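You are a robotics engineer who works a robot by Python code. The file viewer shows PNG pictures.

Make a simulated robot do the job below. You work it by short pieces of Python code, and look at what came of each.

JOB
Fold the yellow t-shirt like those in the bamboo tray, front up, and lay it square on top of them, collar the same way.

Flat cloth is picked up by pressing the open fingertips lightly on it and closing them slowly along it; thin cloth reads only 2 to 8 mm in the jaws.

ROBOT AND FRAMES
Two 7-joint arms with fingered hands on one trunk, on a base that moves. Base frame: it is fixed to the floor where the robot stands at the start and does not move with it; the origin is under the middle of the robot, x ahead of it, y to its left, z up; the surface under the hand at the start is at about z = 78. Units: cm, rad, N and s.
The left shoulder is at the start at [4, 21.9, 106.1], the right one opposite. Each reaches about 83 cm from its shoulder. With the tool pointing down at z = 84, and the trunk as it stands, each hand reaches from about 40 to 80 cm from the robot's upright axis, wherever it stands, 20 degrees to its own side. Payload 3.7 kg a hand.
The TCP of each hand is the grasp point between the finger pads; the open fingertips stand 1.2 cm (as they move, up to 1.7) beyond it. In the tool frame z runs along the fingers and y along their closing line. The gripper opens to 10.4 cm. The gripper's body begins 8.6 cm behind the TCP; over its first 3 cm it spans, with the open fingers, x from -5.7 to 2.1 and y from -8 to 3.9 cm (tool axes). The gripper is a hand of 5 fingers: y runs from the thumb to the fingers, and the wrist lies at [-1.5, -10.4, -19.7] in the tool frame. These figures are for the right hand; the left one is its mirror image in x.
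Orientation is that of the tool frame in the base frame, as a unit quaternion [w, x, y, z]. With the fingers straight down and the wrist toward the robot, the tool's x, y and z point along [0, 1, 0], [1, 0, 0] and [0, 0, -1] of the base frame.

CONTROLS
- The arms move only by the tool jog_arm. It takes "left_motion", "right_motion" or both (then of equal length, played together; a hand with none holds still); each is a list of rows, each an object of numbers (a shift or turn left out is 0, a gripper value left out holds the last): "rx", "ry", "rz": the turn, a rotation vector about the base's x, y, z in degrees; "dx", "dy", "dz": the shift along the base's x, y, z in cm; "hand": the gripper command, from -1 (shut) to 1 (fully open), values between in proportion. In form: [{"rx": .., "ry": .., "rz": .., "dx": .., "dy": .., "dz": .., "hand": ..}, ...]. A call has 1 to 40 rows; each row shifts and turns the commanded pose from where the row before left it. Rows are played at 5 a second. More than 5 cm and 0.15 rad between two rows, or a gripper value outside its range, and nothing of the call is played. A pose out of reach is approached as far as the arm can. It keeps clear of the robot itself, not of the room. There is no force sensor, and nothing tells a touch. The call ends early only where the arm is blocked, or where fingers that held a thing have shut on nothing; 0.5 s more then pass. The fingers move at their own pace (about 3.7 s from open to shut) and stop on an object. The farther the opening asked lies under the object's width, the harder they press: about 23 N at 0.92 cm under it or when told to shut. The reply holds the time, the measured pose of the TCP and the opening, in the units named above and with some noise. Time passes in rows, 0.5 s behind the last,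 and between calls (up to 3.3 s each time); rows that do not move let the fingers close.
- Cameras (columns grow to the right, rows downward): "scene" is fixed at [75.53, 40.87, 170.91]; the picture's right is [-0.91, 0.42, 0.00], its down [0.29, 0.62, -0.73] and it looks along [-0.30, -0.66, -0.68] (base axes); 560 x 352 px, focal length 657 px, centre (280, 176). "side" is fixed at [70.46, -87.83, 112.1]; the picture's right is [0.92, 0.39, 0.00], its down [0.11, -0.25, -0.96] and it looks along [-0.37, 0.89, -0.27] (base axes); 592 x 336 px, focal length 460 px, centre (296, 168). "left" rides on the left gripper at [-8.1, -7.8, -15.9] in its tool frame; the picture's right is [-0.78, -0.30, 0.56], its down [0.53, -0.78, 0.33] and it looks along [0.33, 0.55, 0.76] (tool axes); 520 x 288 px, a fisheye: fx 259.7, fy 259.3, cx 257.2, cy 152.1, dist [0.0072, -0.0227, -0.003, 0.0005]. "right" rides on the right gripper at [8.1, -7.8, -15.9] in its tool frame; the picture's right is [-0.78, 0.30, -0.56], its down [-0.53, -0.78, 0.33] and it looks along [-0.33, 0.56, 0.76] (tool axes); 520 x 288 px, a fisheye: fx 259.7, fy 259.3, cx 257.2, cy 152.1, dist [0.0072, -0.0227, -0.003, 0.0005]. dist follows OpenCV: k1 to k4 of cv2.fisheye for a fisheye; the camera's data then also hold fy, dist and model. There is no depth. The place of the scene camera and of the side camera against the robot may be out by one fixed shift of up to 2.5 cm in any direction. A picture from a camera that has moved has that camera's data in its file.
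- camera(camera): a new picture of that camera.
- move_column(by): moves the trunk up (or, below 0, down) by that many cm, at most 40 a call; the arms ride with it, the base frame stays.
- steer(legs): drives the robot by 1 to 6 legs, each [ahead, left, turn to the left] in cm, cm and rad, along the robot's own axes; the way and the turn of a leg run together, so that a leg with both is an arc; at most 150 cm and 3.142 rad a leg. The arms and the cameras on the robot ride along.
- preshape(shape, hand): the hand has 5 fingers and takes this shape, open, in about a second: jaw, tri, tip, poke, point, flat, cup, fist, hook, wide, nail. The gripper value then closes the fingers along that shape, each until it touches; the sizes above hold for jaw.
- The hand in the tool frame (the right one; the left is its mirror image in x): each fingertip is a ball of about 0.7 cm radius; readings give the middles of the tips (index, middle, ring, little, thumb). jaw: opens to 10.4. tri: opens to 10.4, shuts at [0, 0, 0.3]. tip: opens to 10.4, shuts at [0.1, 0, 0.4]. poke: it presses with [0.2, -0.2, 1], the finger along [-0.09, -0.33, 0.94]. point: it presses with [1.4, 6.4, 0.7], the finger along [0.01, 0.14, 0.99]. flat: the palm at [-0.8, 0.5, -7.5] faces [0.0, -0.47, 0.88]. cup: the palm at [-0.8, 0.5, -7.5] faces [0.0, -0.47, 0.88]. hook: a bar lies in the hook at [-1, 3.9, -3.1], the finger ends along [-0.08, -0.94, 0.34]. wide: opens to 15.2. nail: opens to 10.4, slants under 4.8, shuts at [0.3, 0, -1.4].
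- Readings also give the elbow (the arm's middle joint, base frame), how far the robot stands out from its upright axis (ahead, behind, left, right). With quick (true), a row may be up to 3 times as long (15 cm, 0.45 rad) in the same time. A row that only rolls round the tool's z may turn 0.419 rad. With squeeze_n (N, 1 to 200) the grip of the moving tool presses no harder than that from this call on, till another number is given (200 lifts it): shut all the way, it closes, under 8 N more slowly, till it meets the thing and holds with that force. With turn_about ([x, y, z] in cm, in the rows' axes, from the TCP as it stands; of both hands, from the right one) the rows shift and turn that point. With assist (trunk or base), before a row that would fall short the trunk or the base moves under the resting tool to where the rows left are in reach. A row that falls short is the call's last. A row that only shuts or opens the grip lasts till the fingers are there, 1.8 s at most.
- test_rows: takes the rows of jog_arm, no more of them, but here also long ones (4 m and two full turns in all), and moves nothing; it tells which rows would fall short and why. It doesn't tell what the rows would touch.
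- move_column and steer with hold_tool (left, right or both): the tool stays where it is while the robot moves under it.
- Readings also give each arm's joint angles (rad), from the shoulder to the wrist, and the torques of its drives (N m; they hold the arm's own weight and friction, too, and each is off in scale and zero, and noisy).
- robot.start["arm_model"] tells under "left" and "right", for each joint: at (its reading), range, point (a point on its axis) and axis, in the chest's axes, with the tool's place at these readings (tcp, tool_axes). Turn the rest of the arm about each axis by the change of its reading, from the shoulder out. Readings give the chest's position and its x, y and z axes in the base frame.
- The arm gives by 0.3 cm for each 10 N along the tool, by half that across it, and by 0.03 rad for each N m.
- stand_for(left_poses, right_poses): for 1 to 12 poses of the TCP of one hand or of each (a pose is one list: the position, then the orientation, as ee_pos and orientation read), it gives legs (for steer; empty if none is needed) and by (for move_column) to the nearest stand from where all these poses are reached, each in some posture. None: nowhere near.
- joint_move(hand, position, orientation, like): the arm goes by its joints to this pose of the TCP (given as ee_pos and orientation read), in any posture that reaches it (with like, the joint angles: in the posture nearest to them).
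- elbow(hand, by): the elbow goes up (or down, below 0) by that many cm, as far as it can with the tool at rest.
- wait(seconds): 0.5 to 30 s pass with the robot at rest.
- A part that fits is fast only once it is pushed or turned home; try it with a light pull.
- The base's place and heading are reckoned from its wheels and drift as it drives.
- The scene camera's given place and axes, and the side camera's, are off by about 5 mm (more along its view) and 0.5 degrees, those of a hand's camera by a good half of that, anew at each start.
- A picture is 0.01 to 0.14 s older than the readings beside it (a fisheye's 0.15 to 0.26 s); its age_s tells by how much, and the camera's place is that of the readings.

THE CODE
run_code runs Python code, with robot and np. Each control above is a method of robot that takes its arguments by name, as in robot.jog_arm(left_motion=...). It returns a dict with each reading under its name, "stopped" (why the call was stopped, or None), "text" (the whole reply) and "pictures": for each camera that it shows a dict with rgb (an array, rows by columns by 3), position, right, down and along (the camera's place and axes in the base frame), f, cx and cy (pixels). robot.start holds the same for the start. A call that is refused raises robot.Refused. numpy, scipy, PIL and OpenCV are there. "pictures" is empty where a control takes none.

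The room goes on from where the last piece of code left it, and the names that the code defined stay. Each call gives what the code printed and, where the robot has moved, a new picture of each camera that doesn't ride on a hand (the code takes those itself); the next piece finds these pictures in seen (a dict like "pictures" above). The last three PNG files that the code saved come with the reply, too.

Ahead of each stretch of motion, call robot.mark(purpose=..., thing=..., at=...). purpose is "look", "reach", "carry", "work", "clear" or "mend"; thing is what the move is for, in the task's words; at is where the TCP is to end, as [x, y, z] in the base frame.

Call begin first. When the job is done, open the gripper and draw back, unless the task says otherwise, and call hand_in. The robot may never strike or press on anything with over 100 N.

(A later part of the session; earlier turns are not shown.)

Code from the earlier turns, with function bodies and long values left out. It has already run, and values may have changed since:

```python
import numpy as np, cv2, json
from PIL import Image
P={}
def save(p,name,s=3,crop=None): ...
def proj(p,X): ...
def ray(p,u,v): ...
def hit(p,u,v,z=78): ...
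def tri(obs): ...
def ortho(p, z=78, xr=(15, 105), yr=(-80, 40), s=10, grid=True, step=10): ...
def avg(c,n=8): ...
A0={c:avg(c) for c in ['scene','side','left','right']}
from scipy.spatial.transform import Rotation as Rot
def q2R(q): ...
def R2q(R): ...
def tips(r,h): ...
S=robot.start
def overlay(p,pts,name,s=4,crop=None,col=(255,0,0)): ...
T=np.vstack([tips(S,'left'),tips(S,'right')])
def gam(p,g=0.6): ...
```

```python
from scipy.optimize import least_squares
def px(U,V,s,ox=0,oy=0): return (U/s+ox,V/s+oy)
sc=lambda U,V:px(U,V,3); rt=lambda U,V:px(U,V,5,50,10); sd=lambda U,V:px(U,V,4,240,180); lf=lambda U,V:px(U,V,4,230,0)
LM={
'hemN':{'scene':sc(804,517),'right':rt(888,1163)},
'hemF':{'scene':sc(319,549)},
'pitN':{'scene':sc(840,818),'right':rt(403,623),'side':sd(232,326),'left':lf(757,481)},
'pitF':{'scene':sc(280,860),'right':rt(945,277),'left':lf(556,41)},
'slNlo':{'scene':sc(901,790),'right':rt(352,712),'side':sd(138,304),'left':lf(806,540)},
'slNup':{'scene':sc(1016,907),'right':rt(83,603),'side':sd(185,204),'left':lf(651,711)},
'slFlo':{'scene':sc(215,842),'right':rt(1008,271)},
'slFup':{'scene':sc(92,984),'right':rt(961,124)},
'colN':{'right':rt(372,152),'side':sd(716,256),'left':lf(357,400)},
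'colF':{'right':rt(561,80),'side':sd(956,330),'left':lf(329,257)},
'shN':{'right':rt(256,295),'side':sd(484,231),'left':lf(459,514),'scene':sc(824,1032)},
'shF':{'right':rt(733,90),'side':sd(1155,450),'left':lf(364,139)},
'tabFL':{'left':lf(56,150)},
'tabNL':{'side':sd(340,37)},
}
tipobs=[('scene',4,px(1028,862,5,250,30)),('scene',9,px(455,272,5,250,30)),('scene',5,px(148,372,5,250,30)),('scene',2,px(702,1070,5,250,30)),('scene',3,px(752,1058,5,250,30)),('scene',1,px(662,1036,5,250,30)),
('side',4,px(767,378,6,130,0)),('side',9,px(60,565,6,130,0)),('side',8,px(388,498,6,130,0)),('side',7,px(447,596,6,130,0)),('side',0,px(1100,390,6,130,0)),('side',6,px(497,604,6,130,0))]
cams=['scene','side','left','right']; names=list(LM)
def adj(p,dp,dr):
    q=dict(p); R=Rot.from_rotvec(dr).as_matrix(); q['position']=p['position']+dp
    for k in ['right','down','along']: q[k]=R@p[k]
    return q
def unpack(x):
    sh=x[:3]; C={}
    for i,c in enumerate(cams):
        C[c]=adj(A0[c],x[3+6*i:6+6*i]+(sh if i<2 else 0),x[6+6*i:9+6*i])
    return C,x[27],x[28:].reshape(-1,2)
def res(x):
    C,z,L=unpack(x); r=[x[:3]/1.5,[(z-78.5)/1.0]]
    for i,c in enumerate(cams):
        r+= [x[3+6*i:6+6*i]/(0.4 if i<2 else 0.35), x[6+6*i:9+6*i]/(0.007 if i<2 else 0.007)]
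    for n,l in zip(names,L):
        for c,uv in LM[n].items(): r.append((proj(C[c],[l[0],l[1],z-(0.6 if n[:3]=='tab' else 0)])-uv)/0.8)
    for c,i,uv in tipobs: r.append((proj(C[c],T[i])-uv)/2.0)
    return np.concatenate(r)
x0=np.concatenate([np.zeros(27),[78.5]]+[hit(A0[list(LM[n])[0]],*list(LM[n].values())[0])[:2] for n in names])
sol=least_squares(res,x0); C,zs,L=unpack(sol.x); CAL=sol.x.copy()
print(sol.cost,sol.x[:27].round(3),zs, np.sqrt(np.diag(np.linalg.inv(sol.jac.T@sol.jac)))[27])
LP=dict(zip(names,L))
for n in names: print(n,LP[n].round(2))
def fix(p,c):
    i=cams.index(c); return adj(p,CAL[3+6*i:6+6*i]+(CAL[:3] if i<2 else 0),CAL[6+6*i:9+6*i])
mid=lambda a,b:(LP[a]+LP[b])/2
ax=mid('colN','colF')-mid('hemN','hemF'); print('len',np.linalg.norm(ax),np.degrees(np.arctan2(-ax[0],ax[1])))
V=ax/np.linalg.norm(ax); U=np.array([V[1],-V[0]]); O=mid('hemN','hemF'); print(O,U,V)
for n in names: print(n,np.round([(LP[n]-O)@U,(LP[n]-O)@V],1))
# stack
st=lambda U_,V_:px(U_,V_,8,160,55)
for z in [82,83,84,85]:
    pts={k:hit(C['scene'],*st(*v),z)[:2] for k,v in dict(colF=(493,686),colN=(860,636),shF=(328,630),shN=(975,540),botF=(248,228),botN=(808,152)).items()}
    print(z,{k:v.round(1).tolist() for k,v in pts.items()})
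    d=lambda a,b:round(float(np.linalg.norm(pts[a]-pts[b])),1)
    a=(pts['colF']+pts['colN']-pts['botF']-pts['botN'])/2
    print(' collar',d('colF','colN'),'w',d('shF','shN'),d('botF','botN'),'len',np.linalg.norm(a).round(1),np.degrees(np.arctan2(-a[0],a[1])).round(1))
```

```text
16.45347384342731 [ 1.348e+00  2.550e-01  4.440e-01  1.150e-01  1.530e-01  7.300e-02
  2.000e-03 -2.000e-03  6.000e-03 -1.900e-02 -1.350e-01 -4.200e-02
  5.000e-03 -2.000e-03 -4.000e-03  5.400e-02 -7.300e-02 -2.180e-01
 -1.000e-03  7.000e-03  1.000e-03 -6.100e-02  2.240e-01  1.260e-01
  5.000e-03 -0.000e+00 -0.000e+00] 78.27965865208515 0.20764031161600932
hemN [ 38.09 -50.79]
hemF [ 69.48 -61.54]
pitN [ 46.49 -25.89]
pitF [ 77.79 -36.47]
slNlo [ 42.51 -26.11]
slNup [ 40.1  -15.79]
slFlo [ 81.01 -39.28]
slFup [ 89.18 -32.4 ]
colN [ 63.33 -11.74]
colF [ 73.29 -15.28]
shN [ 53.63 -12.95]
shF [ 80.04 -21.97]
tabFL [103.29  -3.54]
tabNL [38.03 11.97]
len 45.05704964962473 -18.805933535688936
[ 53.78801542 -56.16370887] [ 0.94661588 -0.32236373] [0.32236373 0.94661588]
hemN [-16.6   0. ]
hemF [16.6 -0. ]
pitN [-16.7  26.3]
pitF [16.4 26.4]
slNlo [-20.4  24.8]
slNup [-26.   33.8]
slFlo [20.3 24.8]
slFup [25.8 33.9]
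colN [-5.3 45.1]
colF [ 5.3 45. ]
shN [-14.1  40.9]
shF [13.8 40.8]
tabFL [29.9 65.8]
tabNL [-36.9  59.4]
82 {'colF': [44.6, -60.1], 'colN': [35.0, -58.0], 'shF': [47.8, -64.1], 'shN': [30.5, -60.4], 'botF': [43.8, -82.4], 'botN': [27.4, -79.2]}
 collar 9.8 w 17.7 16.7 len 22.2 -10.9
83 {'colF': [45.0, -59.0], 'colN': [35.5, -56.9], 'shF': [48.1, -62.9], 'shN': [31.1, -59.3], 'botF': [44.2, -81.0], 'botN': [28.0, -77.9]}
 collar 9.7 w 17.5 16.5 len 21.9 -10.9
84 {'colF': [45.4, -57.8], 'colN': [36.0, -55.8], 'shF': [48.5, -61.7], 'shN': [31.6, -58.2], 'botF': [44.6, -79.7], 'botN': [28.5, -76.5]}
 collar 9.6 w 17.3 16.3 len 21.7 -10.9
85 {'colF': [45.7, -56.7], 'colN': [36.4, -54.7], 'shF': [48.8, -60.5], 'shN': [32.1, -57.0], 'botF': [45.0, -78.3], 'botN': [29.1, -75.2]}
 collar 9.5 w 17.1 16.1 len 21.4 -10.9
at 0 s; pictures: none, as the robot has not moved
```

```python
AM=robot.start['arm_model']
def skew(w): return np.array([[0,-w[2],w[1]],[w[2],0,-w[0]],[-w[1],w[0],0]])
def rod(w,t):
    K=skew(w); return np.eye(3)+np.sin(t)*K+(1-np.cos(t))*K@K
MM={h:dict(at=np.array(AM[h]['at']),rg=np.array(AM[h]['range']),pt=np.array(AM[h]['point']),ax=np.array([a/np.linalg.norm(a) for a in np.array(AM[h]['axis'])]),tcp=np.array(AM[h]['tcp']),R=np.array(AM[h]['tool_axes']).T) for h in AM}
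def fk(h,q):
    m=MM[h]; R=np.eye(3); t=np.zeros(3); pts=[];axs=[]
    for i in range(7):
        pts.append(R@m['pt'][i]+t); axs.append(R@m['ax'][i])
        Ri=rod(m['ax'][i],q[i]-m['at'][i]); t=R@(m['pt'][i]-Ri@m['pt'][i])+t; R=R@Ri
    return R@m['tcp']+t,R@m['R'],np.array(pts),np.array(axs)
def ik(h,p,R,q0,it=80,null=0.0):
    m=MM[h]; q=np.array(q0,float); lo,hi=m['rg'][:,0]+0.04,m['rg'][:,1]-0.04; midq=(lo+hi)/2
    for k in range(it):
        pp,RR,pts,axs=fk(h,q)
        e=np.concatenate([(p-pp)/30,Rot.from_matrix(R@RR.T).as_rotvec()])
        if np.linalg.norm(e)<1e-3 and k>(10 if null else 0): break
        J=np.vstack([np.cross(axs,pp-pts).T/30,axs.T])
        act=np.ones(7,bool)
        for _ in range(3):
            Ja=J*act; Ji=Ja.T@np.linalg.inv(Ja@Ja.T+1e-3*np.eye(6)); dq=Ji@e
            if null and k<it-15:
                g=-((q-midq)/(hi-lo)*2)**5*null; dq+=(np.diag(act*1.)-Ji@Ja)@g
            bl=((q<=lo+1e-6)&(dq<0))|((q>=hi-1e-6)&(dq>0))
            if not (bl&act).any(): break
            act&=~bl
        n=np.abs(dq).max()
        if n>0.3: dq*=0.3/n
        q=np.clip(q+dq,lo,hi)
    pp,RR,pts,axs=fk(h,q)
    return q,np.linalg.norm(p-pp),np.linalg.norm(Rot.from_matrix(R@RR.T).as_rotvec()),pts
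R0=np.array([[0,1,0],[1,0,0],[0,0,-1.]]).T
Rz=lambda d:Rot.from_euler('z',d,degrees=True).as_matrix()
Ry=lambda d:Rot.from_euler('y',d,degrees=True).as_matrix()
Rx=lambda d:Rot.from_euler('x',d,degrees=True).as_matrix()
def TR(yaw,pitch=0,roll=0): return Rz(yaw)@Ry(-pitch)@Rx(roll)@R0   # pitch>0: fingers point forward
for h in MM:
    p_,R_,pts,_=fk(h,MM[h]['at']); print(h,np.linalg.norm(pts[3]-pts[1]),np.linalg.norm(pts[5]-pts[3]),R_.T@(pts[5]-p_),R_.T@(pts[6]-p_))
qR=MM['right']['at']; qL=np.array([0.48,1.62,0.235,2.09,1.65,-1.62,0.53])
print(fk('left',qL)[0],fk('left',qL)[1].round(2))
for cz in [100,106,114,122]:
  print('chest',cz)
  for yaw in [-90,-45,0,45,90]:
    s=''
    for x in range(24,92,4):
        q,e,er,pts=ik('right',np.array([x,-16,79.5-cz]),TR(yaw),qR,null=0.3)
        s+=(' %2d'%x if e<0.2 and er<0.01 else '  .')
    print('%4d'%yaw,s)
```

```text
left 31.793219402885263 29.351485481999035 [  1.498647 -10.45125  -19.72488 ] [  1.498152  -7.13184  -15.33143 ]
right 31.78055694917885 29.3384542878455 [ -1.509359 -10.450928 -19.722873] [ -1.500961  -7.134516 -15.332757]
[35.15715152 39.32614471 -0.4240524 ] [[-0.    1.   -0.01]
 [ 1.    0.    0.  ]
 [ 0.   -0.01 -1.  ]]
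chest 100
 -90   .  .  .  .  .  .  .  .  .  .  .  .  .  .  .  .  .
 -45   .  .  .  .  .  .  .  .  .  .  .  .  .  .  .  .  .
   0   .  .  .  . 40 44 48 52 56  .  .  .  .  .  .  .  .
  45   .  .  . 36 40 44 48 52 56  .  .  .  .  .  .  .  .
  90   . 28 32 36 40 44 48  .  .  .  .  .  .  .  .  .  .
chest 106
 -90   .  .  .  .  .  .  .  .  .  .  .  .  .  .  .  .  .
 -45   .  .  .  .  .  .  .  .  .  .  .  .  .  .  .  .  .
   0   .  .  .  . 40 44 48  .  .  .  .  .  .  .  .  .  .
  45   .  .  . 36 40 44 48 52  .  .  .  .  .  .  .  .  .
  90   . 28 32 36 40 44 48  .  .  .  .  .  .  .  .  .  .
chest 114
 -90   .  .  .  .  .  .  .  .  .  .  .  .  .  .  .  .  .
 -45   . 28 32 36  .  .  .  .  .  .  .  .  .  .  .  .  .
   0   .  .  . 36 40 44  .  .  .  .  .  .  .  .  .  .  .
  45   .  . 32 36 40 44 48  .  .  .  .  .  .  .  .  .  .
  90  24 28 32 36 40 44 48 52  .  .  .  .  .  .  .  .  .
chest 122
 -90   .  .  .  .  .  .  .  .  .  .  .  .  .  .  .  .  .
 -45  24 28 32 36 40 44  .  .  .  .  .  .  .  .  .  .  .
   0  24 28 32 36 40 44 48 52  .  .  .  .  .  .  .  .  .
  45  24 28 32 36 40 44 48 52 56  .  .  .  .  .  .  .  .
  90  24 28 32 36 40 44 48 52 56  .  .  .  .  .  .  .  .
at 0 s; pictures: none, as the robot has not moved
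```

```python
def ik(h,p,R,q0,w=0.01,mg=0.04):
    m=MM[h]; lo,hi=m['rg'][:,0]+mg,m['rg'][:,1]-mg; q0=np.clip(np.array(q0,float),lo+1e-4,hi-1e-4)
    def f(q):
        pp,RR,pts,axs=fk(h,q); return np.concatenate([(pp-p)/30,Rot.from_matrix(RR@R.T).as_rotvec(),w*(q-q0)])
    def j(q):
        pp,RR,pts,axs=fk(h,q); return np.vstack([np.cross(axs,pp-pts).T/30,axs.T,w*np.eye(7)])
    s=least_squares(f,q0,j,bounds=(lo,hi),max_nfev=60); q=s.x
    pp,RR,pts,axs=fk(h,q)
    return q,np.linalg.norm(p-pp),np.linalg.norm(Rot.from_matrix(R@RR.T).as_rotvec()),pts
for cz in [100,106,114,122]:
  print('chest',cz)
  for yaw in [-90,-45,0,45,90]:
    s=''; q=qR
    for x in range(24,92,4):
        q,e,er,pts=ik('right',np.array([x,-16,79.5-cz]),TR(yaw),qR)
        s+=(' %2d'%x if e<0.2 and er<0.01 else '  .')
    print('%4d'%yaw,s)
r=robot.test_rows(right_motion=[dict(dx=5,dy=20,dz=-26),dict(dx=20),dict(dx=10),dict(dx=5),dict(dx=5)]); print(r['text'])
```

```text
chest 100
 -90   . 28 32 36 40 44 48 52  . 60 64  .  .  .  .  .  .
 -45   .  .  . 36 40 44 48 52 56 60 64 68 72  .  .  .  .
   0   .  .  .  . 40 44 48 52 56 60 64 68 72  .  .  .  .
  45   .  .  . 36 40 44 48 52 56 60 64 68  .  .  .  .  .
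  90   . 28 32 36 40 44 48 52 56 60  .  .  .  .  .  .  .
chest 106
 -90   .  .  .  .  . 44 48 52 56 60 64  .  .  .  .  .  .
 -45   .  . 32 36 40 44 48 52 56 60 64 68 72  .  .  .  .
   0   .  .  .  . 40 44 48 52 56 60 64 68 72  .  .  .  .
  45   .  .  . 36 40 44 48 52 56 60 64 68  .  .  .  .  .
  90   . 28 32 36 40 44 48 52 56 60  .  .  .  .  .  .  .
chest 114
 -90   .  .  .  .  . 44 48 52 56 60  .  .  .  .  .  .  .
 -45   . 28 32 36 40 44 48 52 56 60 64 68  .  .  .  .  .
   0   .  .  . 36 40 44 48 52 56 60 64 68 72  .  .  .  .
  45   .  . 32 36 40 44 48 52 56 60 64 68  .  .  .  .  .
  90  24 28 32 36 40 44 48 52 56 60  .  .  .  .  .  .  .
chest 122
 -90   .  .  .  . 40 44 48 52 56 60  .  .  .  .  .  .  .
 -45  24 28 32 36 40 44 48 52 56 60 64 68  .  .  .  .  .
   0  24 28 32 36 40 44 48 52 56 60 64 68  .  .  .  .  .
  45  24 28 32 36 40 44 48 52 56 60 64  .  .  .  .  .  .
  90  24 28 32 36 40 44 48 52 56  .  .  .  .  .  .  .  .
right hand would fall short: row 2, 3, 4, 5 (row 2: joint 1, 2 at its end (1 is at the shoulder); short by 3.1 cm and 0.0 rad; no clear posture reaches the last pose from here; it does with the base 10.0 cm ahead and 0.0 to the left; with assist the robot looks for a place from which the rows are in reach)
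right fingertips at the last pose, as now bent (base frame): [[86.0, -18.5, 79.4], [86.1, -20.2, 79.3], [86.2, -21.9, 79.7], [86.0, -23.4, 81.7], [74.3, -19.1, 79.6]]
at 0 s; pictures: scene, side
```

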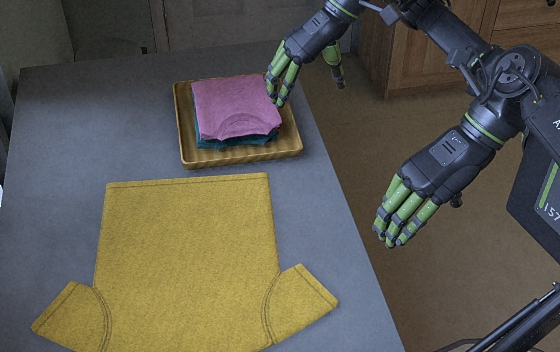

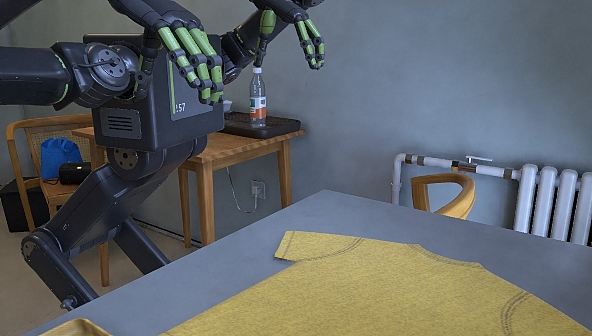

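```python
def hity(p,u,v,y):
    d=ray(p,u,v); return p['position']+(y-p['position'][1])/d[1]*d
for n,(u,v,y) in dict(waist=(125,160,-9),chestFB=(172,148,-15),chestFB2=(222,130,15),waistF=(205,150,9),knee=(42,252,-9),shin=(165,262,5)).items():
    print(n,hity(C['side'],u,v,y).round(1))
TH=np.degrees(np.arctan2(U[1],U[0])); print(TH)
def W(a,b,z=None):
    p=O+a*U+b*V
    return p if z is None else np.array([p[0],p[1],z])
def AB(p): return np.array([(np.array(p[:2])-O)@U,(np.array(p[:2])-O)@V])
print('table edge',[AB(hit(C['scene'],u,v,77.8)).round(1) for u,v in [(404,351),(350,228),(305,100)]])
qg=np.array([1.6,0.7,-0.9,1.9,1.6,-1.6,1.2])
for sa,cz in [(-58,114),(-60,106),(-62,110),(-56,118),(-50,112),(-49,114)]:
    print('stand',sa,cz)
    for h,a,b,z,yaw,pit in [('left',-22.5,33,79.5,0,0),('left',-9,33,93,0,-10),('left',5,33,81,0,-30),('right',-14.5,4,79.5,0,0),('right',-3,4,81,0,-30),('left',22.5,33,79.5,0,0),('right',14.5,4,79.5,0,0),('left',-5,33,81,0,30),('right',3,4,81,0,30)]:
        q,e,er,pts=ik(h,np.array([a-sa,b-19,z-cz]),TR(yaw,pit),qg)
        print('  ',h,a,pit,q.round(2),round(e,1),round(er,2),pts[3].round(0))
```

```text
waist [-3.  -9.  85.7]
chestFB [ 15.  -15.   91.5]
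chestFB2 [ 8.1 15.  89.3]
waistF [ 6.5  9.  85. ]
knee [-35.1  -9.   56.7]
shin [-5.7  5.  52.9]
-18.805933535688936
table edge [array([-35.,  44.]), array([-30.9,  16.6]), array([-27.4, -24.7])]
stand -58 114
   left -22.5 0 [ 0.92  0.85 -1.53  2.38  0.31 -1.54  1.53] 0.0 0.0 [ 22.  45. -13.]
   left -9 -10 [ 1.37  0.71 -1.31  1.9   1.04 -1.55  1.13] 0.0 0.0 [29. 41. -5.]
   left 5 -30 [ 1.36  0.01 -1.31  0.26  1.24 -1.31  0.25] 0.1 0.0 [35. 21. -6.]
   right -14.5 0 [ 0.99  0.84 -1.44  2.13  0.45 -1.35  1.37] 0.0 0.0 [ 23. -44. -12.]
   right -3 -30 [ 1.26  0.45 -1.38  1.16  1.22 -1.42  0.7 ] 0.0 0.0 [ 32. -34.  -8.]
   left 22.5 0 [ 1.31 -0.03 -1.33  0.13  1.11 -0.63  0.28] 5.4 0.09 [35. 19. -8.]
   right 14.5 0 [ 1.28  0.14 -1.41  0.49  1.04 -0.78  0.49] 0.0 0.0 [ 34. -24.  -9.]
   left -5 30 [ 0.91  0.75 -1.51  1.96 -0.23 -1.21  1.61] 0.0 0.0 [ 24.  42. -15.]
   right 3 30 [ 0.93  0.67 -1.39  1.67 -0.15 -0.98  1.51] 0.0 0.0 [ 25. -40. -15.]
stand -60 106
   left -22.5 0 [ 1.13  0.85 -1.4   2.43  0.61 -1.64  1.48] 0.0 0.0 [24. 45. -9.]
   left -9 -10 [ 1.53  0.65 -1.25  1.78  1.18 -1.65  1.05] 0.0 0.0 [30. 40. -0.]
   left 5 -30 [ 1.5  -0.04 -1.27  0.15  1.24 -1.41  0.19] 0.7 0.02 [36. 19. -1.]
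   right -14.5 0 [ 1.17  0.84 -1.36  2.16  0.68 -1.46  1.3 ] 0.0 0.0 [ 25. -44.  -8.]
   right -3 -30 [ 1.4   0.42 -1.33  1.1   1.28 -1.55  0.65] 0.0 0.0 [ 33. -33.  -4.]
   left 22.5 0 [ 1.43 -0.04 -1.26  0.13  1.08 -0.73  0.25] 5.7 0.11 [35. 19. -4.]
   right 14.5 0 [ 1.42  0.09 -1.36  0.38  1.12 -0.89  0.36] 0.1 0.0 [ 35. -23.  -4.]
   left -5 30 [ 1.05  0.77 -1.41  2.04 -0.01 -1.27  1.46] 0.0 0.0 [ 25.  43. -12.]
   right 3 30 [ 1.08  0.68 -1.34  1.73  0.07 -1.05  1.36] 0.0 0.0 [ 27. -40. -12.]
stand -62 110
   left -22.5 0 [ 1.05  0.84 -1.44  2.32  0.5  -1.53  1.45] 0.0 0.0 [ 24.  44. -11.]
   left -9 -10 [ 1.46  0.64 -1.29  1.72  1.11 -1.56  1.02] 0.0 0.0 [31. 39. -2.]
   left 5 -30 [ 1.44 -0.04 -1.27  0.14  1.22 -1.31  0.18] 2.2 0.05 [35. 19. -3.]
   right -14.5 0 [ 1.1   0.81 -1.39  2.05  0.6  -1.36  1.28] 0.0 0.0 [ 25. -43. -10.]
   right -3 -30 [ 1.36  0.34 -1.35  0.92  1.26 -1.46  0.56] 0.0 0.0 [ 34. -30.  -6.]
   left 22.5 0 [ 1.37 -0.03 -1.27  0.13  1.06 -0.65  0.27] 7.8 0.13 [35. 19. -6.]
   right 14.5 0 [ 1.37 -0.02 -1.33  0.14  1.16 -0.74  0.23] 1.6 0.03 [ 35. -19.  -6.]
   left -5 30 [ 0.99  0.72 -1.43  1.9  -0.09 -1.17  1.5 ] 0.0 0.0 [ 25.  42. -14.]
   right 3 30 [ 1.03  0.62 -1.34  1.58 -0.01 -0.94  1.39] 0.0 0.0 [ 27. -39. -13.]
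stand -56 118
   left -22.5 0 [ 0.82  0.85 -1.6   2.34  0.15 -1.49  1.58] 0.0 0.0 [ 20.  45. -15.]
   left -9 -10 [ 1.28  0.74 -1.34  1.98  0.95 -1.51  1.19] 0.0 0.0 [28. 42. -7.]
   left 5 -30 [ 1.27  0.13 -1.36  0.51  1.23 -1.28  0.39] 0.0 0.0 [34. 24. -9.]
   right -14.5 0 [ 0.89  0.84 -1.48  2.12  0.32 -1.31  1.43] 0.0 0.0 [ 22. -44. -14.]
   right -3 -30 [ 1.19  0.48 -1.4   1.22  1.18 -1.35  0.75] 0.0 0.0 [ 31. -35. -10.]
   left 22.5 0 [ 1.25 -0.04 -1.34  0.13  1.08 -0.58  0.31] 4.8 0.08 [34. 19. -9.]
   right 14.5 0 [ 1.21  0.2  -1.44  0.61  0.96 -0.74  0.62] 0.0 0.0 [ 33. -26. -11.]
   left -5 30 [ 0.86  0.73 -1.59  1.92 -0.35 -1.21  1.71] 0.0 0.0 [ 23.  42. -16.]
   right 3 30 [ 0.87  0.66 -1.45  1.65 -0.26 -0.98  1.62] 0.0 0.0 [ 24. -40. -17.]
stand -50 112
   left -22.5 0 [ 0.78  0.76 -1.52  2.47  0.21 -1.75  1.55] 3.9 0.05 [ 21.  43. -17.]
   left -9 -10 [ 1.37  0.79 -1.26  2.21  1.09 -1.69  1.32] 0.0 0.0 [27. 43. -4.]
   left 5 -30 [ 1.3   0.43 -1.37  1.18  1.23 -1.46  0.73] 0.0 0.0 [33. 33. -8.]
   right -14.5 0 [ 0.94  0.91 -1.49  2.42  0.37 -1.53  1.5 ] 0.0 0.0 [ 21. -46. -12.]
   right -3 -30 [ 1.23  0.64 -1.37  1.62  1.2  -1.5   0.95] 0.0 0.0 [ 29. -39.  -8.]
   left 22.5 0 [ 1.31  0.15 -1.42  0.55  1.02 -0.83  0.54] 0.0 0.0 [35. 25. -8.]
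   right 14.5 0 [ 1.23  0.49 -1.41  1.24  0.79 -1.02  0.91] 0.0 0.0 [ 31. -35.  -9.]
   left -5 30 [ 0.89  0.83 -1.61  2.25 -0.31 -1.44  1.64] 0.0 0.0 [ 22.  44. -14.]
   right 3 30 [ 0.91  0.8  -1.46  2.01 -0.19 -1.2   1.56] 0.0 0.0 [ 23. -43. -14.]
stand -49 114
   left -22.5 0 [ 0.73  0.78 -1.59  2.47  0.09 -1.72  1.59] 3.4 0.03 [ 20.  43. -18.]
   left -9 -10 [ 1.32  0.8  -1.29  2.25  1.04 -1.67  1.35] 0.0 0.0 [27. 44. -5.]
   left 5 -30 [ 1.26  0.45 -1.39  1.21  1.21 -1.43  0.76] 0.0 0.0 [32. 34. -9.]
   right -14.5 0 [ 0.89  0.91 -1.52  2.41  0.28 -1.51  1.52] 0.0 0.0 [ 20. -46. -13.]
   right -3 -30 [ 1.19  0.65 -1.39  1.64  1.17 -1.47  0.97] 0.0 0.0 [ 29. -39.  -9.]
   left 22.5 0 [ 1.28  0.18 -1.44  0.62  0.98 -0.82  0.61] 0.0 0.0 [34. 26. -9.]
   right 14.5 0 [ 1.19  0.5  -1.42  1.27  0.75 -1.    0.95] 0.0 0.0 [ 31. -35. -10.]
   left -5 30 [ 0.86  0.82 -1.66  2.23 -0.37 -1.44  1.69] 0.0 0.0 [ 21.  44. -15.]
   right 3 30 [ 0.88  0.8  -1.5   2.   -0.25 -1.2   1.61] 0.0 0.0 [ 22. -43. -15.]
at 0 s; pictures: none, as the robot has not moved
```

```python
LAST={'r':robot.start}
def keep(r): LAST['r']=r; return r
def leg_to(xy,head):
    x,y,t=LAST['r']['robot x, y, heading']
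    d=np.array(xy)-[x,y]; c,s=np.cos(t),np.sin(t); d=np.array([c*d[0]+s*d[1],-s*d[0]+c*d[1]]); th=head-t
    if abs(th)>1e-4:
        Vm=np.array([[np.sin(th),-(1-np.cos(th))],[1-np.cos(th),np.sin(th)]])/th; d=np.linalg.solve(Vm,d)
    return [float(d[0]),float(d[1]),float(th)]
lg=leg_to(W(-57,19),np.radians(TH)); print(lg)
robot.mark(purpose='reach',thing='near side of the yellow t-shirt',at=W(-22.5,33,79.5).round(1).tolist())
r=keep(robot.steer(legs=[lg])); print(r['stopped'])
r=keep(robot.move_column(by=9)); print(r['text'])
A1={c:avg(c,6) for c in cams}
for c in ['left','right']:
    Image.fromarray(ortho(fix(A1[c],c),78.3,xr=(15,100),yr=(-100,10))).save('o_'+c+'.png')
```

```text
[9.26489758733785, -18.282900142553828, -0.3282254591089905]
None
clock: 3.9
left_ee_pos: [38.93, -35.5, 117.15]
left_orientation: [0.001, 0.811, 0.585, 0.004]
left_opening: 10.37
left_shape: jaw
left_fingertips: [[-0.56, 5.79, 0.32], [1.11, 5.91, 0.32], [2.78, 5.99, 0.04], [4.38, 5.75, -1.87], [0.02, -5.97, 0.18]]
left_joint angles: [2.231, 0.169, -1.431, 1.855, 1.62, -1.707, 1.688]
left_joint torques: [11.22, 2.84, 5.56, -3.94, -0.66, -0.11, -0.06]
left_elbow: [41.91, -4.1, 134.59]
right_ee_pos: [27.75, -67.39, 114.6]
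right_orientation: [-0.002, 0.811, 0.586, -0.004]
right_opening: 10.37
right_shape: jaw
right_fingertips: [[0.66, 5.79, 0.26], [-1.0, 5.93, 0.38], [-2.81, 5.89, 0.0], [-4.32, 5.72, -1.93], [0.0, -5.88, 0.24]]
right_joint angles: [0.445, 1.621, 0.276, 2.093, 1.651, -1.618, 0.531]
right_joint torques: [4.45, 10.47, 6.78, -0.86, -0.38, 0.8, 0.01]
right_elbow: [-5.8, -71.4, 117.78]
trunk travel left (down, up): [-38.8, 8.3]
robot x, y, heading: [6.4, -19.08, -0.32]
stands out: [43.0, 35.0, 31.0, 60.0]
chest position: [6.58, -19.33, 114.99]
chest axes: [[0.9489, -0.3154, -0.0011], [0.3154, 0.9489, 0.0023], [0.0003, -0.0026, 1.0]]
at 4 s; pictures: scene, side, o_left.png, o_right.png
```

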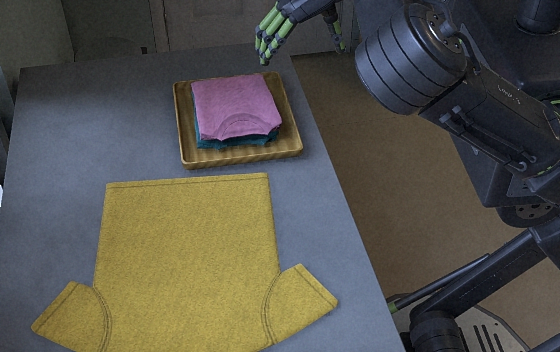

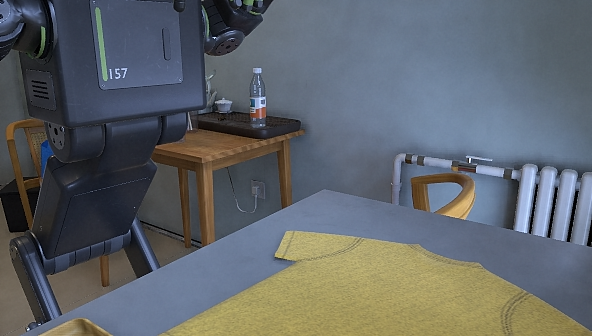

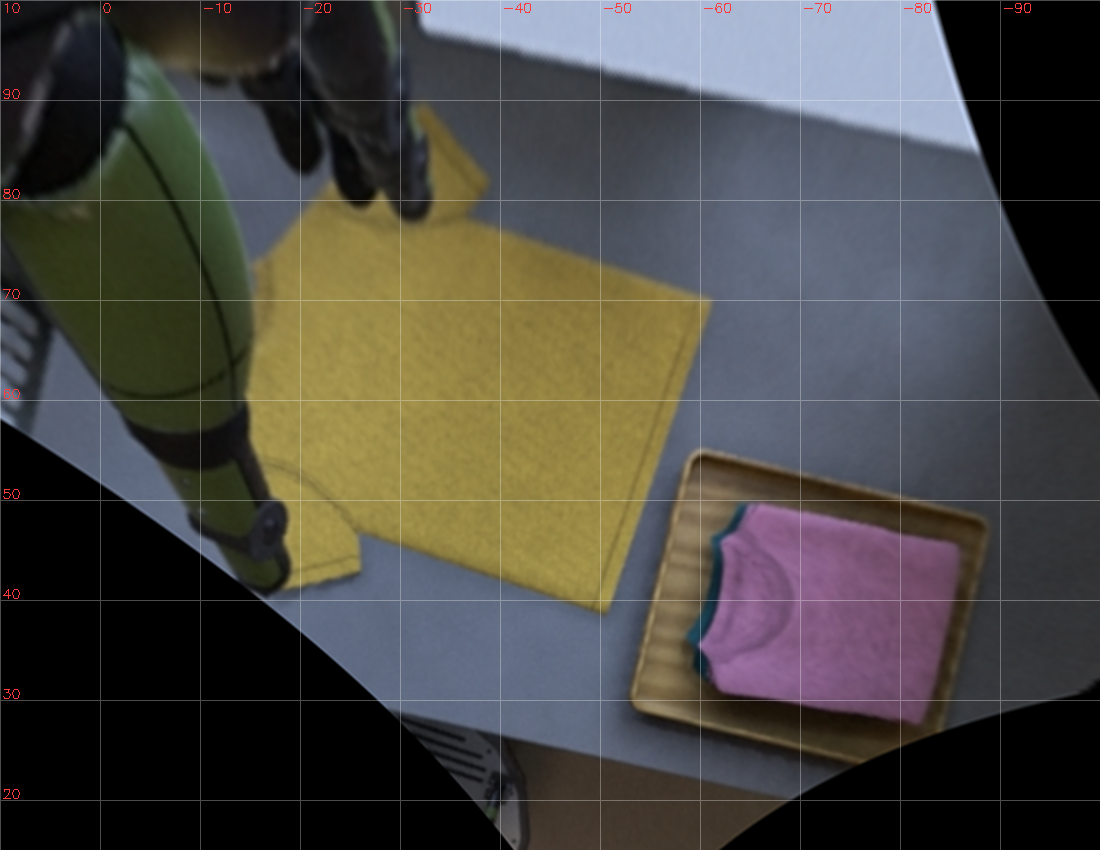

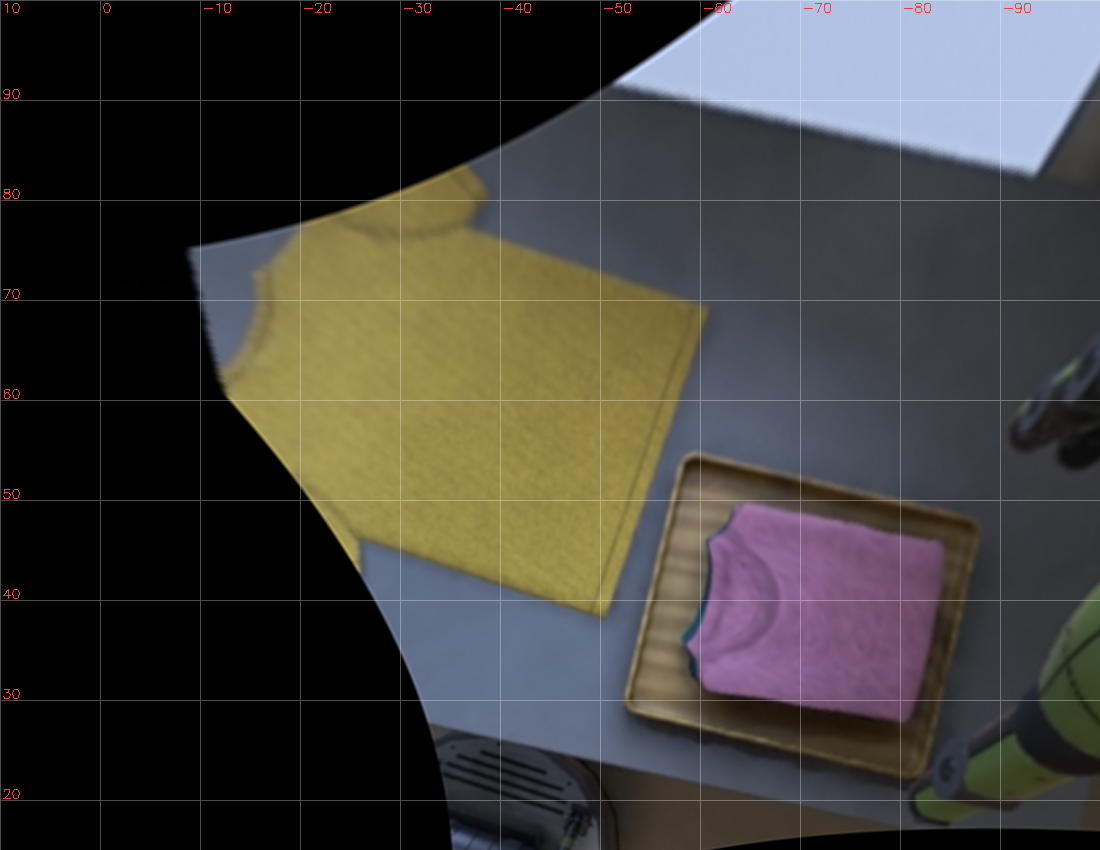

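```python
L1,R1,S1=fix(A1['left'],'left'),fix(A1['right'],'right'),fix(A1['scene'],'scene')
def op(p,c,r_,z=78.3): return (p,*proj(p,[100-r_/10,10-c/10,z]))
ST={}
for k,(l,rr,s) in dict(colF=((722,535),(710,540),(493,686)),colN=((700,648),(688,644),(860,636)),shF=((752,503),(742,504),(328,630)),shN=((722,690),(707,689),(975,540)),botF=((958,545),(943,543),(248,228)),botN=((922,723),(908,722),(808,152)),trayFL=((697,453),(689,455),(192,862)),trayNL=((635,704),(629,707),(1135,748)),trayFR=((986,523),(976,524),(112,228))).items():
    X,e=tri([op(L1,*l),op(R1,*rr),(S1,*st(*s))]); ST[k]=X; print(k,X.round(1),AB(X).round(1),e)
print('w',np.linalg.norm(ST['shF']-ST['shN']),np.linalg.norm(ST['botF']-ST['botN']),'len',np.linalg.norm((ST['colF']+ST['colN']-ST['botF']-ST['botN'])/2))

# ---- motion helpers
from scipy.interpolate import PchipInterpolator
def pose(h,r=None):
    r=r or LAST['r']; return np.array(r[h+'_ee_pos']),q2R(r[h+'_orientation'])
def hv(op_): return float(np.clip(op_/5.2-1,-1,1))
def rows_from(p0,R0_,ps,Rs,hs=None):
    rows=[]
    for i,(p,R) in enumerate(zip(ps,Rs)):
        d=p-p0; w=Rot.from_matrix(R@R0_.T).as_rotvec(degrees=True)
        row=dict(dx=float(d[0]),dy=float(d[1]),dz=float(d[2]),rx=float(w[0]),ry=float(w[1]),rz=float(w[2]))
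        if hs is not None and hs[i] is not None: row['hand']=hv(hs[i])
        rows.append(row); p0,R0_=p,R
    return rows
def spline(p0,R0_,wps,n,ease=True):
    # wps: list of (t in 0..1, p, R)
    ts=[0]+[w[0] for w in wps]; Pp=np.array([p0]+[w[1] for w in wps]); Rl=[R0_]+[w[2] for w in wps]
    Rm=Rl[len(Rl)//2]
    rv=np.array([Rot.from_matrix(R@Rm.T).as_rotvec() for R in Rl])
    s=np.arange(1,n+1)/n
    if ease: s=0.5*s+0.5*(1-np.cos(np.pi*s))/2
    ps=PchipInterpolator(ts,Pp)(s); Rs=[Rot.from_rotvec(v).as_matrix()@Rm for v in PchipInterpolator(ts,rv)(s)]
    return list(ps),Rs
def TS(yaw,pitch=0,roll=0): return TR(TH+yaw,pitch,roll)
def chk(rows):
    return round(max(np.linalg.norm([r['dx'],r['dy'],r['dz']]) for r in rows),2),round(max(np.radians(np.linalg.norm([r['rx'],r['ry'],r['rz']])) for r in rows),3)
plan={}
for h,(a,b) in dict(left=(-22.3,33),right=(-14.2,4)).items():
    p0,R_=pose(h); pe=W(a,b,84)
    ps,Rs=spline(p0,R_,[(0.6,np.r_[p0[:2]*0.2+pe[:2]*0.8,97],TS(0)),(1,pe,TS(0))],14)
    plan[h]=rows_from(p0,R_,ps,Rs,[4.5]*14); print(AB(p0),chk(plan[h]))
print(robot.test_rows(left_motion=plan['left'],right_motion=plan['right'])['text'])
```

```text
colF [ 44.8 -60.7  81.8] [-7.1 -7.2] [array([1.8, 2.1]), array([ 0. , -1.4]), array([-1.5, -0.5])]
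colN [ 34.8 -58.7  81.5] [-17.1  -8.6] [array([-0.3,  0.7]), array([0.2, 0.3]), array([-0.4, -0.4])]
shF [ 47.9 -63.6  82.2] [-3.2 -8.9] [array([1.4, 0.1]), array([ 0. , -1.5]), array([0.2, 0.6])]
shN [ 30.6 -60.5  82.1] [-20.5 -11.6] [array([0.3, 1.5]), array([ 0.6, -0.5]), array([-0.6, -0.3])]
botF [ 44.  -82.2  82.4] [ -0.8 -27.8] [array([0.4, 1.1]), array([ 0.1, -0.3]), array([-0.6, -0.6])]
botN [ 27.6 -79.1  82.2] [-17.4 -30.2] [array([0.5, 1. ]), array([ 0.3, -0.6]), array([-0.4, -0.2])]
trayFL [ 53.6 -58.9  80.1] [ 0.7 -2.7] [array([0.4, 1. ]), array([ 0.5, -0.6]), array([-0.3, -0.2])]
trayNL [ 29.3 -53.1  79.9] [-24.2  -5. ] [array([0.8, 1.1]), array([ 0.4, -1. ]), array([-0.4, -0. ])]
trayFR [ 46.9 -86.6  80.2] [  3.3 -31.1] [array([0.2, 0.9]), array([ 0.6, -0.5]), array([-0.1, -0.2])]
w 17.556100875482702 16.741518557204067 len 21.332320483147264
[-20.72606359  14.77090974] (np.float64(3.58), np.float64(0.002))
[-21.02904985 -19.0206972 ] (np.float64(3.73), np.float64(0.002))
left hand would fall short: row 9, 11 (row 9: joint 4 at its end (1 is at the shoulder); short by 1.1 cm and 0.0 rad; another posture of the arm reaches the last pose; with assist the robot looks for a place from which the rows are in reach)
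left fingertips at the last pose, as now bent (base frame): [[48.6, -20.0, 83.9], [49.2, -18.4, 83.8], [49.9, -16.8, 84.2], [50.1, -15.3, 86.1], [37.7, -15.7, 84.0]]
right fingertips at the last pose, as now bent (base frame): [[47.2, -49.0, 83.9], [46.8, -50.6, 83.8], [46.2, -52.2, 84.2], [45.6, -53.6, 86.1], [36.0, -45.8, 84.0]]
at 4 s; pictures: scene, side
```

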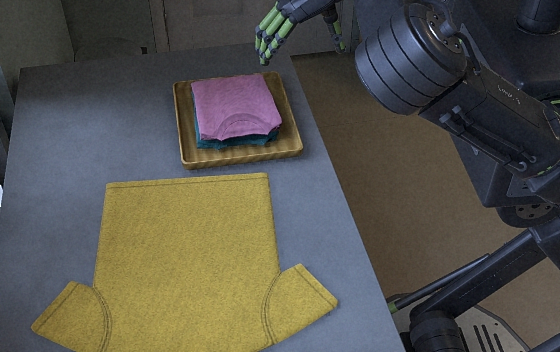

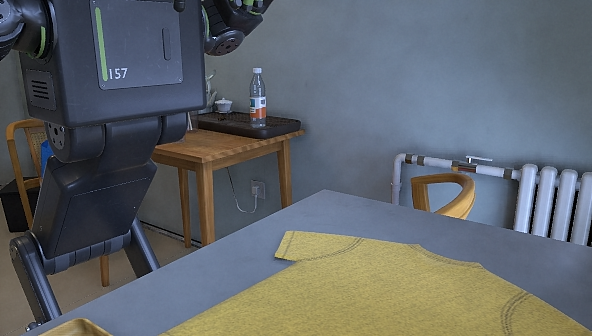

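```python
plan={}; CMD={}
for h,(a,b),am in [('left',(-22.5,33.3),-16.5),('right',(-14.3,4),-15)]:
    p0,R_=pose(h); pe=W(a,b,81.5); b0=AB(p0)[1]
    ps,Rs=spline(p0,R_,[(0.5,W(am,b0*0.3+b*0.7,99),TS(0)),(1,pe,TS(0))],15)
    plan[h]=rows_from(p0,R_,ps,Rs,[3.2]*15); print(chk(plan[h])); CMD[h]=(pe,TS(0))
t=robot.test_rows(left_motion=plan['left'],right_motion=plan['right'])['text']; print(t)
def brief(r):
    for h in ['left','right']:
        p,R=pose(h,r); print(h,'ab',AB(p).round(2),'z',p[2],'open',r[h+'_opening'],'tipz',tips(r,h)[:,2].round(2),'q',r[h+'_joint angles'],'tq',r[h+'_joint torques'])
    print('stopped',r['stopped'],'clock',r['clock'],'chest',r['chest position'])
if 'fall short' not in t:
    robot.mark(purpose='reach',thing='near sleeve and hem corner of the yellow t-shirt',at=CMD['left'][0].round(1).tolist())
    r=keep(robot.jog_arm(left_motion=plan['left'],right_motion=plan['right'])); brief(r)
    print(r['left_fingertips'],r['right_fingertips'])
    A2={c:avg(c,5) for c in cams}
    Image.fromarray(np.vstack([cv2.resize(A2[c]['rgb'],None,fx=2.5,fy=2.5,interpolation=cv2.INTER_CUBIC) for c in ['left','right']])).save('a.png')
```

```text
(np.float64(3.52), np.float64(0.002))
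(np.float64(3.6), np.float64(0.002))
right hand would fall short: row 14, 15 (row 14: joint 1, 2 at its end (1 is at the shoulder); short by 0.7 cm and 0.0 rad; another posture of the arm reaches the last pose; with assist the robot looks for a place from which the rows are in reach)
left fingertips at the last pose, as now bent (base frame): [[48.5, -19.6, 81.4], [49.1, -18.0, 81.3], [49.8, -16.5, 81.7], [50.0, -14.9, 83.6], [37.6, -15.3, 81.5]]
right fingertips at the last pose, as now bent (base frame): [[47.2, -48.9, 81.4], [46.7, -50.6, 81.3], [46.2, -52.2, 81.7], [45.5, -53.6, 83.6], [35.9, -45.7, 81.5]]
at 4 s; pictures: scene, side
```

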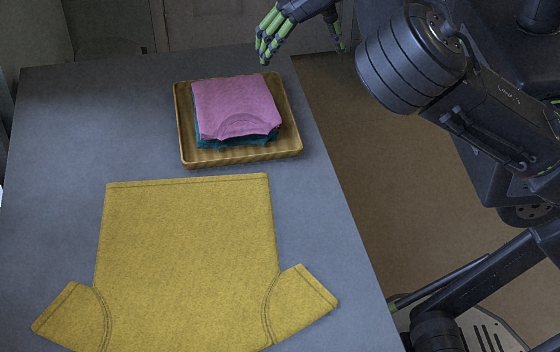

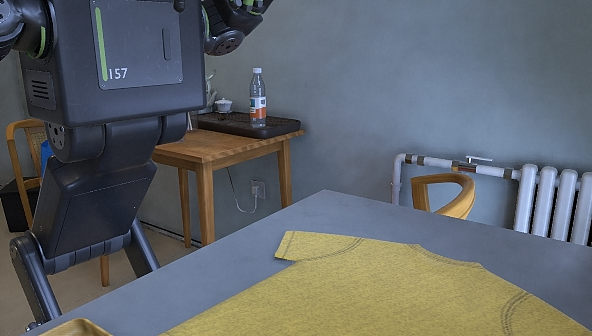

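```python
def chest(r=None):
    r=r or LAST['r']; return np.array(r['chest position']),np.array(r['chest axes']).T
def ikw(h,p,R,q0,**k):
    c,Rc=chest(); return ik(h,Rc.T@(p-c),Rc.T@R,q0,**k)
def fkw(h,q):
    c,Rc=chest(); p,R,pts,_=fk(h,q); return c+Rc@p,Rc@R,c+pts@Rc.T
q0=np.array(LAST['r']['right_joint angles'])
q1,e,er,pts=ikw('right',W(-15,3,91),TS(0),[1.5,0.9,-1.1,2.2,1.1,-1.6,1.1]); print(q1.round(2),e,er,pts[3])
for s in np.linspace(0,1,7):
    p,R,pts=fkw('right',q0+(q1-q0)*s); print(AB(p).round(1),p[2].round(1),R[:,2].round(2),pts[3].round(0))
```

```text
[ 1.18  0.95 -1.31  2.34  0.74 -1.53  1.33] 0.0024636398919961385 9.327702889259176e-05 [ 22.66071782 -46.39291773  -6.9323209 ]
[-21.1 -18.8] 114.8 [-0.01 -0.   -1.  ] [ -6. -71. 118.]
[-19. -18.] 109.1 [-0.03  0.06 -1.  ] [ -4. -72. 114.]
[-17.1 -15.5] 103.9 [-0.06  0.1  -0.99] [ -1. -72. 112.]
[-15.6 -11.6] 99.5 [-0.07  0.11 -0.99] [  2. -72. 110.]
[-14.6  -6.8] 95.9 [-0.06  0.09 -0.99] [  6. -72. 108.]
[-14.4  -1.8] 93.2 [-0.04  0.05 -1.  ] [ 10. -71. 108.]
[-15.   3.] 91.0 [-0.  0. -1.] [ 13. -70. 108.]
at 4 s; pictures: none, as the robot has not moved
```

```python
robot.mark(purpose='reach',thing='near hem corner and sleeve of the yellow t-shirt',at=W(-14.3,4,81.5).round(1).tolist())
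r=keep(robot.joint_move(hand='right',position=W(-15,3,91).tolist(),orientation=R2q(TS(0)),like=q1.tolist())); brief(r)
plan={}
for h,(a,b) in [('left',(-22.5,33.3)),('right',(-14.3,4))]:
    p0,R_=pose(h); pe=W(a,b,81.5); b0=AB(p0)[1]
    wp=[(0.5,W(-16.5,b0*0.3+b*0.7,99),TS(0))] if h=='left' else []
    ps,Rs=spline(p0,R_,wp+[(1,pe,TS(0))],15)
    plan[h]=rows_from(p0,R_,ps,Rs,[3.2]*15); CMD[h]=(pe,TS(0))
t=robot.test_rows(left_motion=plan['left'],right_motion=plan['right'])['text']; print(t)
def handpics(name='a.png',n=5,s=2.5):
    Ax={c:avg(c,n) for c in cams}
    Image.fromarray(np.vstack([cv2.resize(Ax[c]['rgb'],None,fx=s,fy=s,interpolation=cv2.INTER_CUBIC) for c in ['left','right']])).save(name)
    return Ax
if 'fall short' not in t:
    r=keep(robot.jog_arm(left_motion=plan['left'],right_motion=plan['right'])); brief(r)
    print(r['left_fingertips'],r['right_fingertips'])
    A2=handpics()
```

```text
left ab [-20.74  14.8 ] z 117.22 open 10.37 tipz [116.93 116.94 117.23 119.15 117.  ] q [2.229, 0.166, -1.428, 1.855, 1.618, -1.71, 1.691] tq [10.8, 3.27, 5.42, -3.25, -0.72, -0.11, 0.0]
right ab [-14.92   2.94] z 91.04 open 10.37 tipz [90.8  90.67 91.04 92.97 90.79] q [1.182, 0.951, -1.309, 2.342, 0.737, -1.531, 1.335] tq [10.92, 1.66, 7.03, 2.9, -0.74, 0.08, 0.01]
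stopped None clock 7.5 chest [6.69, -19.23, 115.09]
every row is in reach
left fingertips at the last pose, as now bent (base frame): [[48.5, -19.7, 81.3], [49.1, -18.1, 81.2], [49.8, -16.5, 81.6], [50.0, -15.0, 83.5], [37.6, -15.4, 81.4]]
right fingertips at the last pose, as now bent (base frame): [[47.2, -49.0, 81.1], [46.7, -50.6, 81.0], [46.2, -52.2, 81.5], [45.5, -53.6, 83.4], [35.9, -45.8, 81.3]]
left ab [-22.54  33.38] z 81.61 open 3.1 tipz [81.1  81.2  81.57 82.81 81.3 ] q [1.475, 0.735, -2.115, 2.436, 0.408, -1.449, 1.946] tq [10.61, 0.91, 4.91, 2.72, -0.61, -0.26, -0.05]
right ab [-14.34   4.08] z 81.49 open 3.17 tipz [81.09 81.07 81.53 82.71 81.15] q [0.983, 0.888, -1.424, 2.208, 0.454, -1.381, 1.381] tq [10.54, 2.98, 6.95, 4.16, -0.82, 0.11, 0.04]
stopped None clock 11.6 chest [6.71, -19.11, 114.94]
[[-0.66, 2.3, 0.51], [1.11, 2.32, 0.41], [2.74, 2.3, 0.04], [4.19, 2.66, -1.2], [0.05, -2.42, 0.31]] [[0.57, 2.23, 0.4], [-1.11, 2.35, 0.42], [-2.66, 2.27, -0.04], [-4.19, 2.64, -1.22], [0.09, -2.35, 0.34]]
at 12 s; pictures: scene, side, a.png
```

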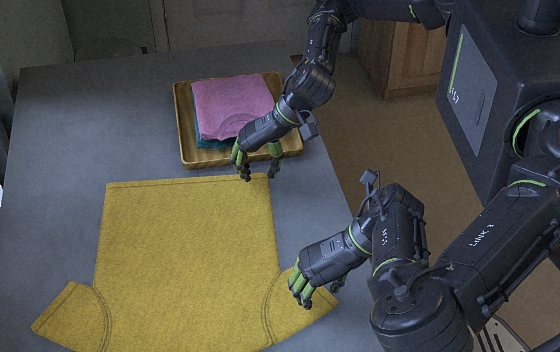

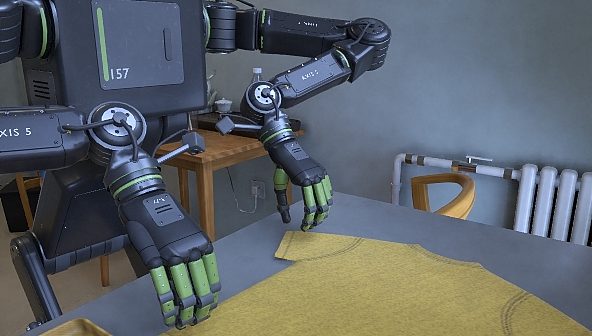

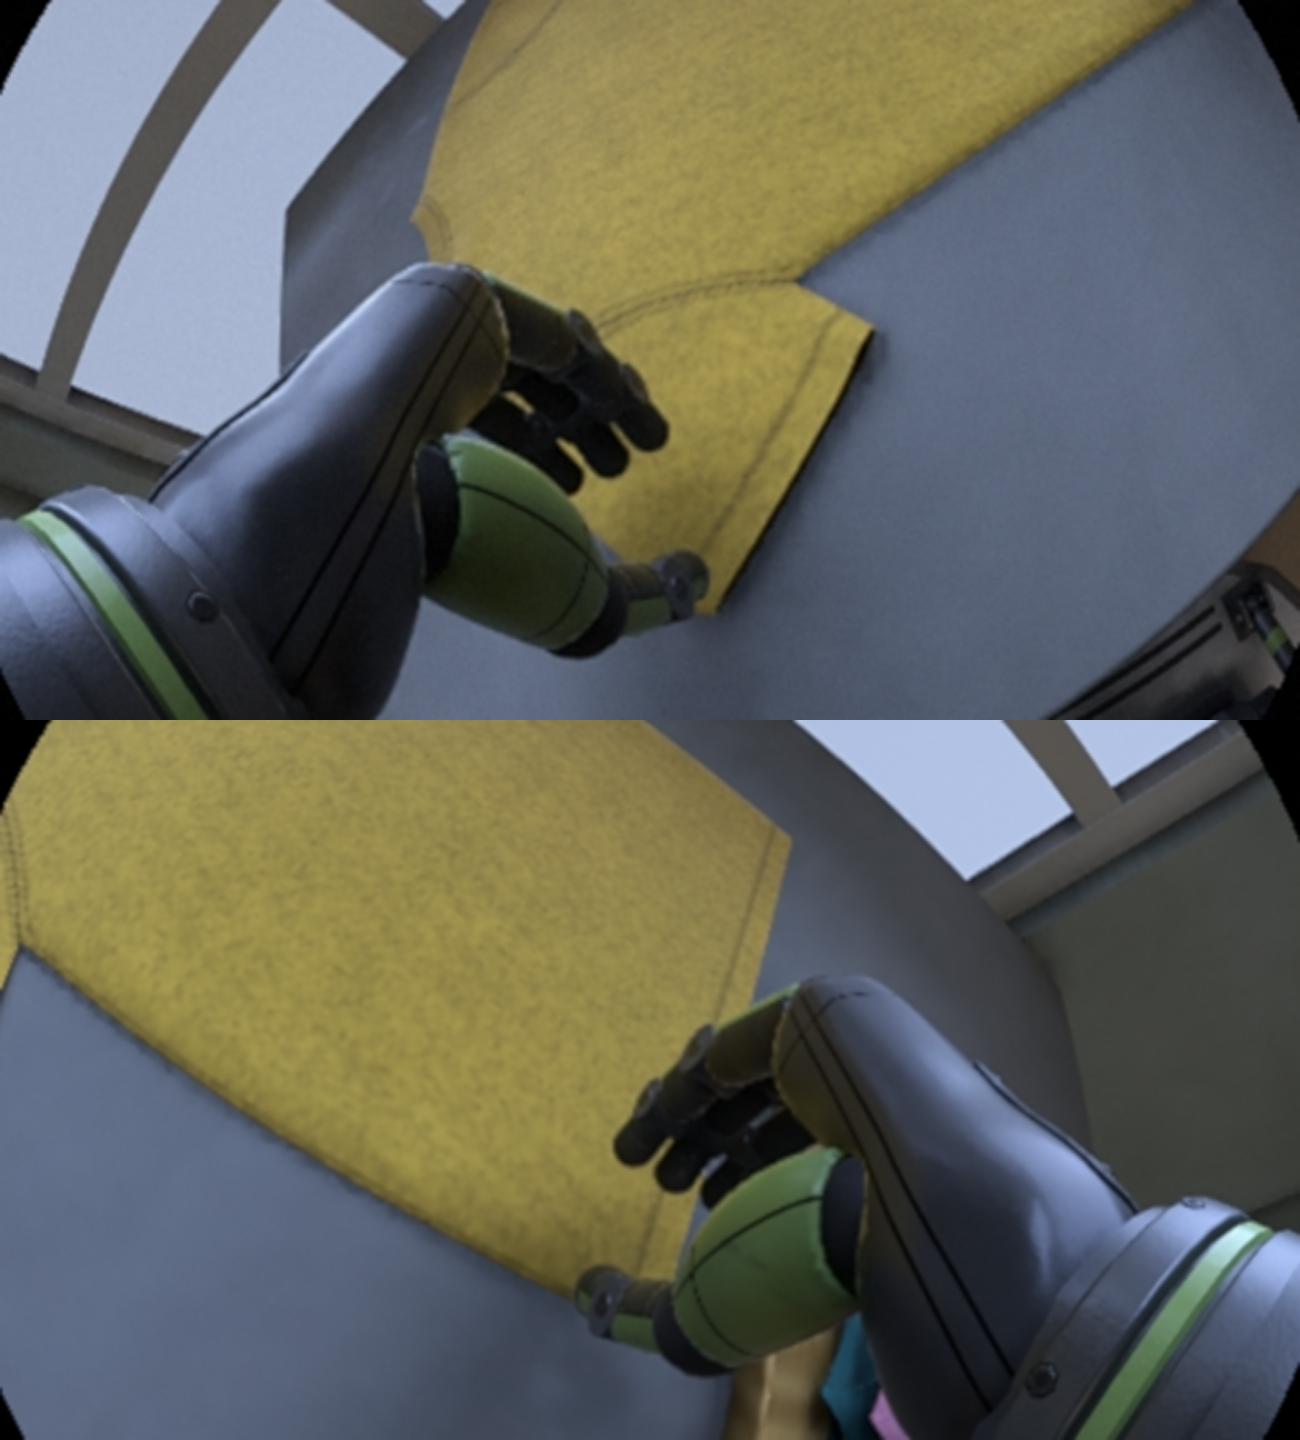

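```python
def camR(p): return np.array([p['right'],p['down'],p['along']]).T
def fix(p,c):
    i=cams.index(c); dp=CAL[3+6*i:6+6*i]; dr=CAL[6+6*i:9+6*i]
    if i<2: return adj(p,dp+CAL[:3],dr)
    M=camR(p)@camR(A0[c]).T
    return adj(p,M@dp,M@dr)
def orthoS(p,z=78.3,ar=(-32,32),br=(-8,52),s=14,step=5,pts=None,grid=True):
    a_=np.arange(ar[1],ar[0],-1/s); b_=np.arange(br[1],br[0],-1/s); B,A=np.meshgrid(b_,a_)
    X=O[0]+A*U[0]+B*V[0]; Y=O[1]+A*U[1]+B*V[1]
    uv=(proj(p,np.stack([X,Y,np.full_like(X,z)],-1))-0.5).astype(np.float32)
    im=cv2.remap(p['rgb'],uv[...,0],uv[...,1],cv2.INTER_CUBIC)
    ov=im.copy(); ga=range(int(np.ceil(ar[0]/step)*step),int(ar[1])+1,step); gb=range(int(np.ceil(br[0]/step)*step),int(br[1])+1,step)
    if grid:
        for a in ga: cv2.line(ov,(0,int((ar[1]-a)*s)),(im.shape[1],int((ar[1]-a)*s)),(255,255,255),1)
        for b in gb: cv2.line(ov,(int((br[1]-b)*s),0),(int((br[1]-b)*s),im.shape[0]),(255,255,255),1)
    im=cv2.addWeighted(im,0.72,ov,0.28,0)
    for a in ga: cv2.putText(im,str(a),(2,int((ar[1]-a)*s)-2),0,0.45,(255,40,40),1)
    for b in gb: cv2.putText(im,str(b),(int((br[1]-b)*s)+2,12),0,0.45,(255,40,40),1)
    if pts is not None:
        for q in pts:
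            a,b=AB(q); cv2.circle(im,(int((br[1]-b)*s),int((ar[1]-a)*s)),int(0.7*s),(255,0,0),1)
    return im
r=LAST['r']
a=orthoS(fix(A2['left'],'left'),ar=(-30,-8),br=(20,44),s=28,pts=tips(r,'left'))
b=orthoS(fix(A2['right'],'right'),ar=(-30,-8),br=(-6,18),s=28,pts=tips(r,'right'))
Image.fromarray(np.hstack([a,b])).save('a.png')
TT=np.vstack([tips(r,'left'),tips(r,'right')])
overlay(gam(fix(A2['side'],'side')),TT,'b.png',5,(130,170,360,336))
overlay(gam(fix(A2['scene'],'scene')),TT,'c.png',6,(210,140,360,330))
```

```text
at 12 s; pictures: a.png, b.png, c.png
```

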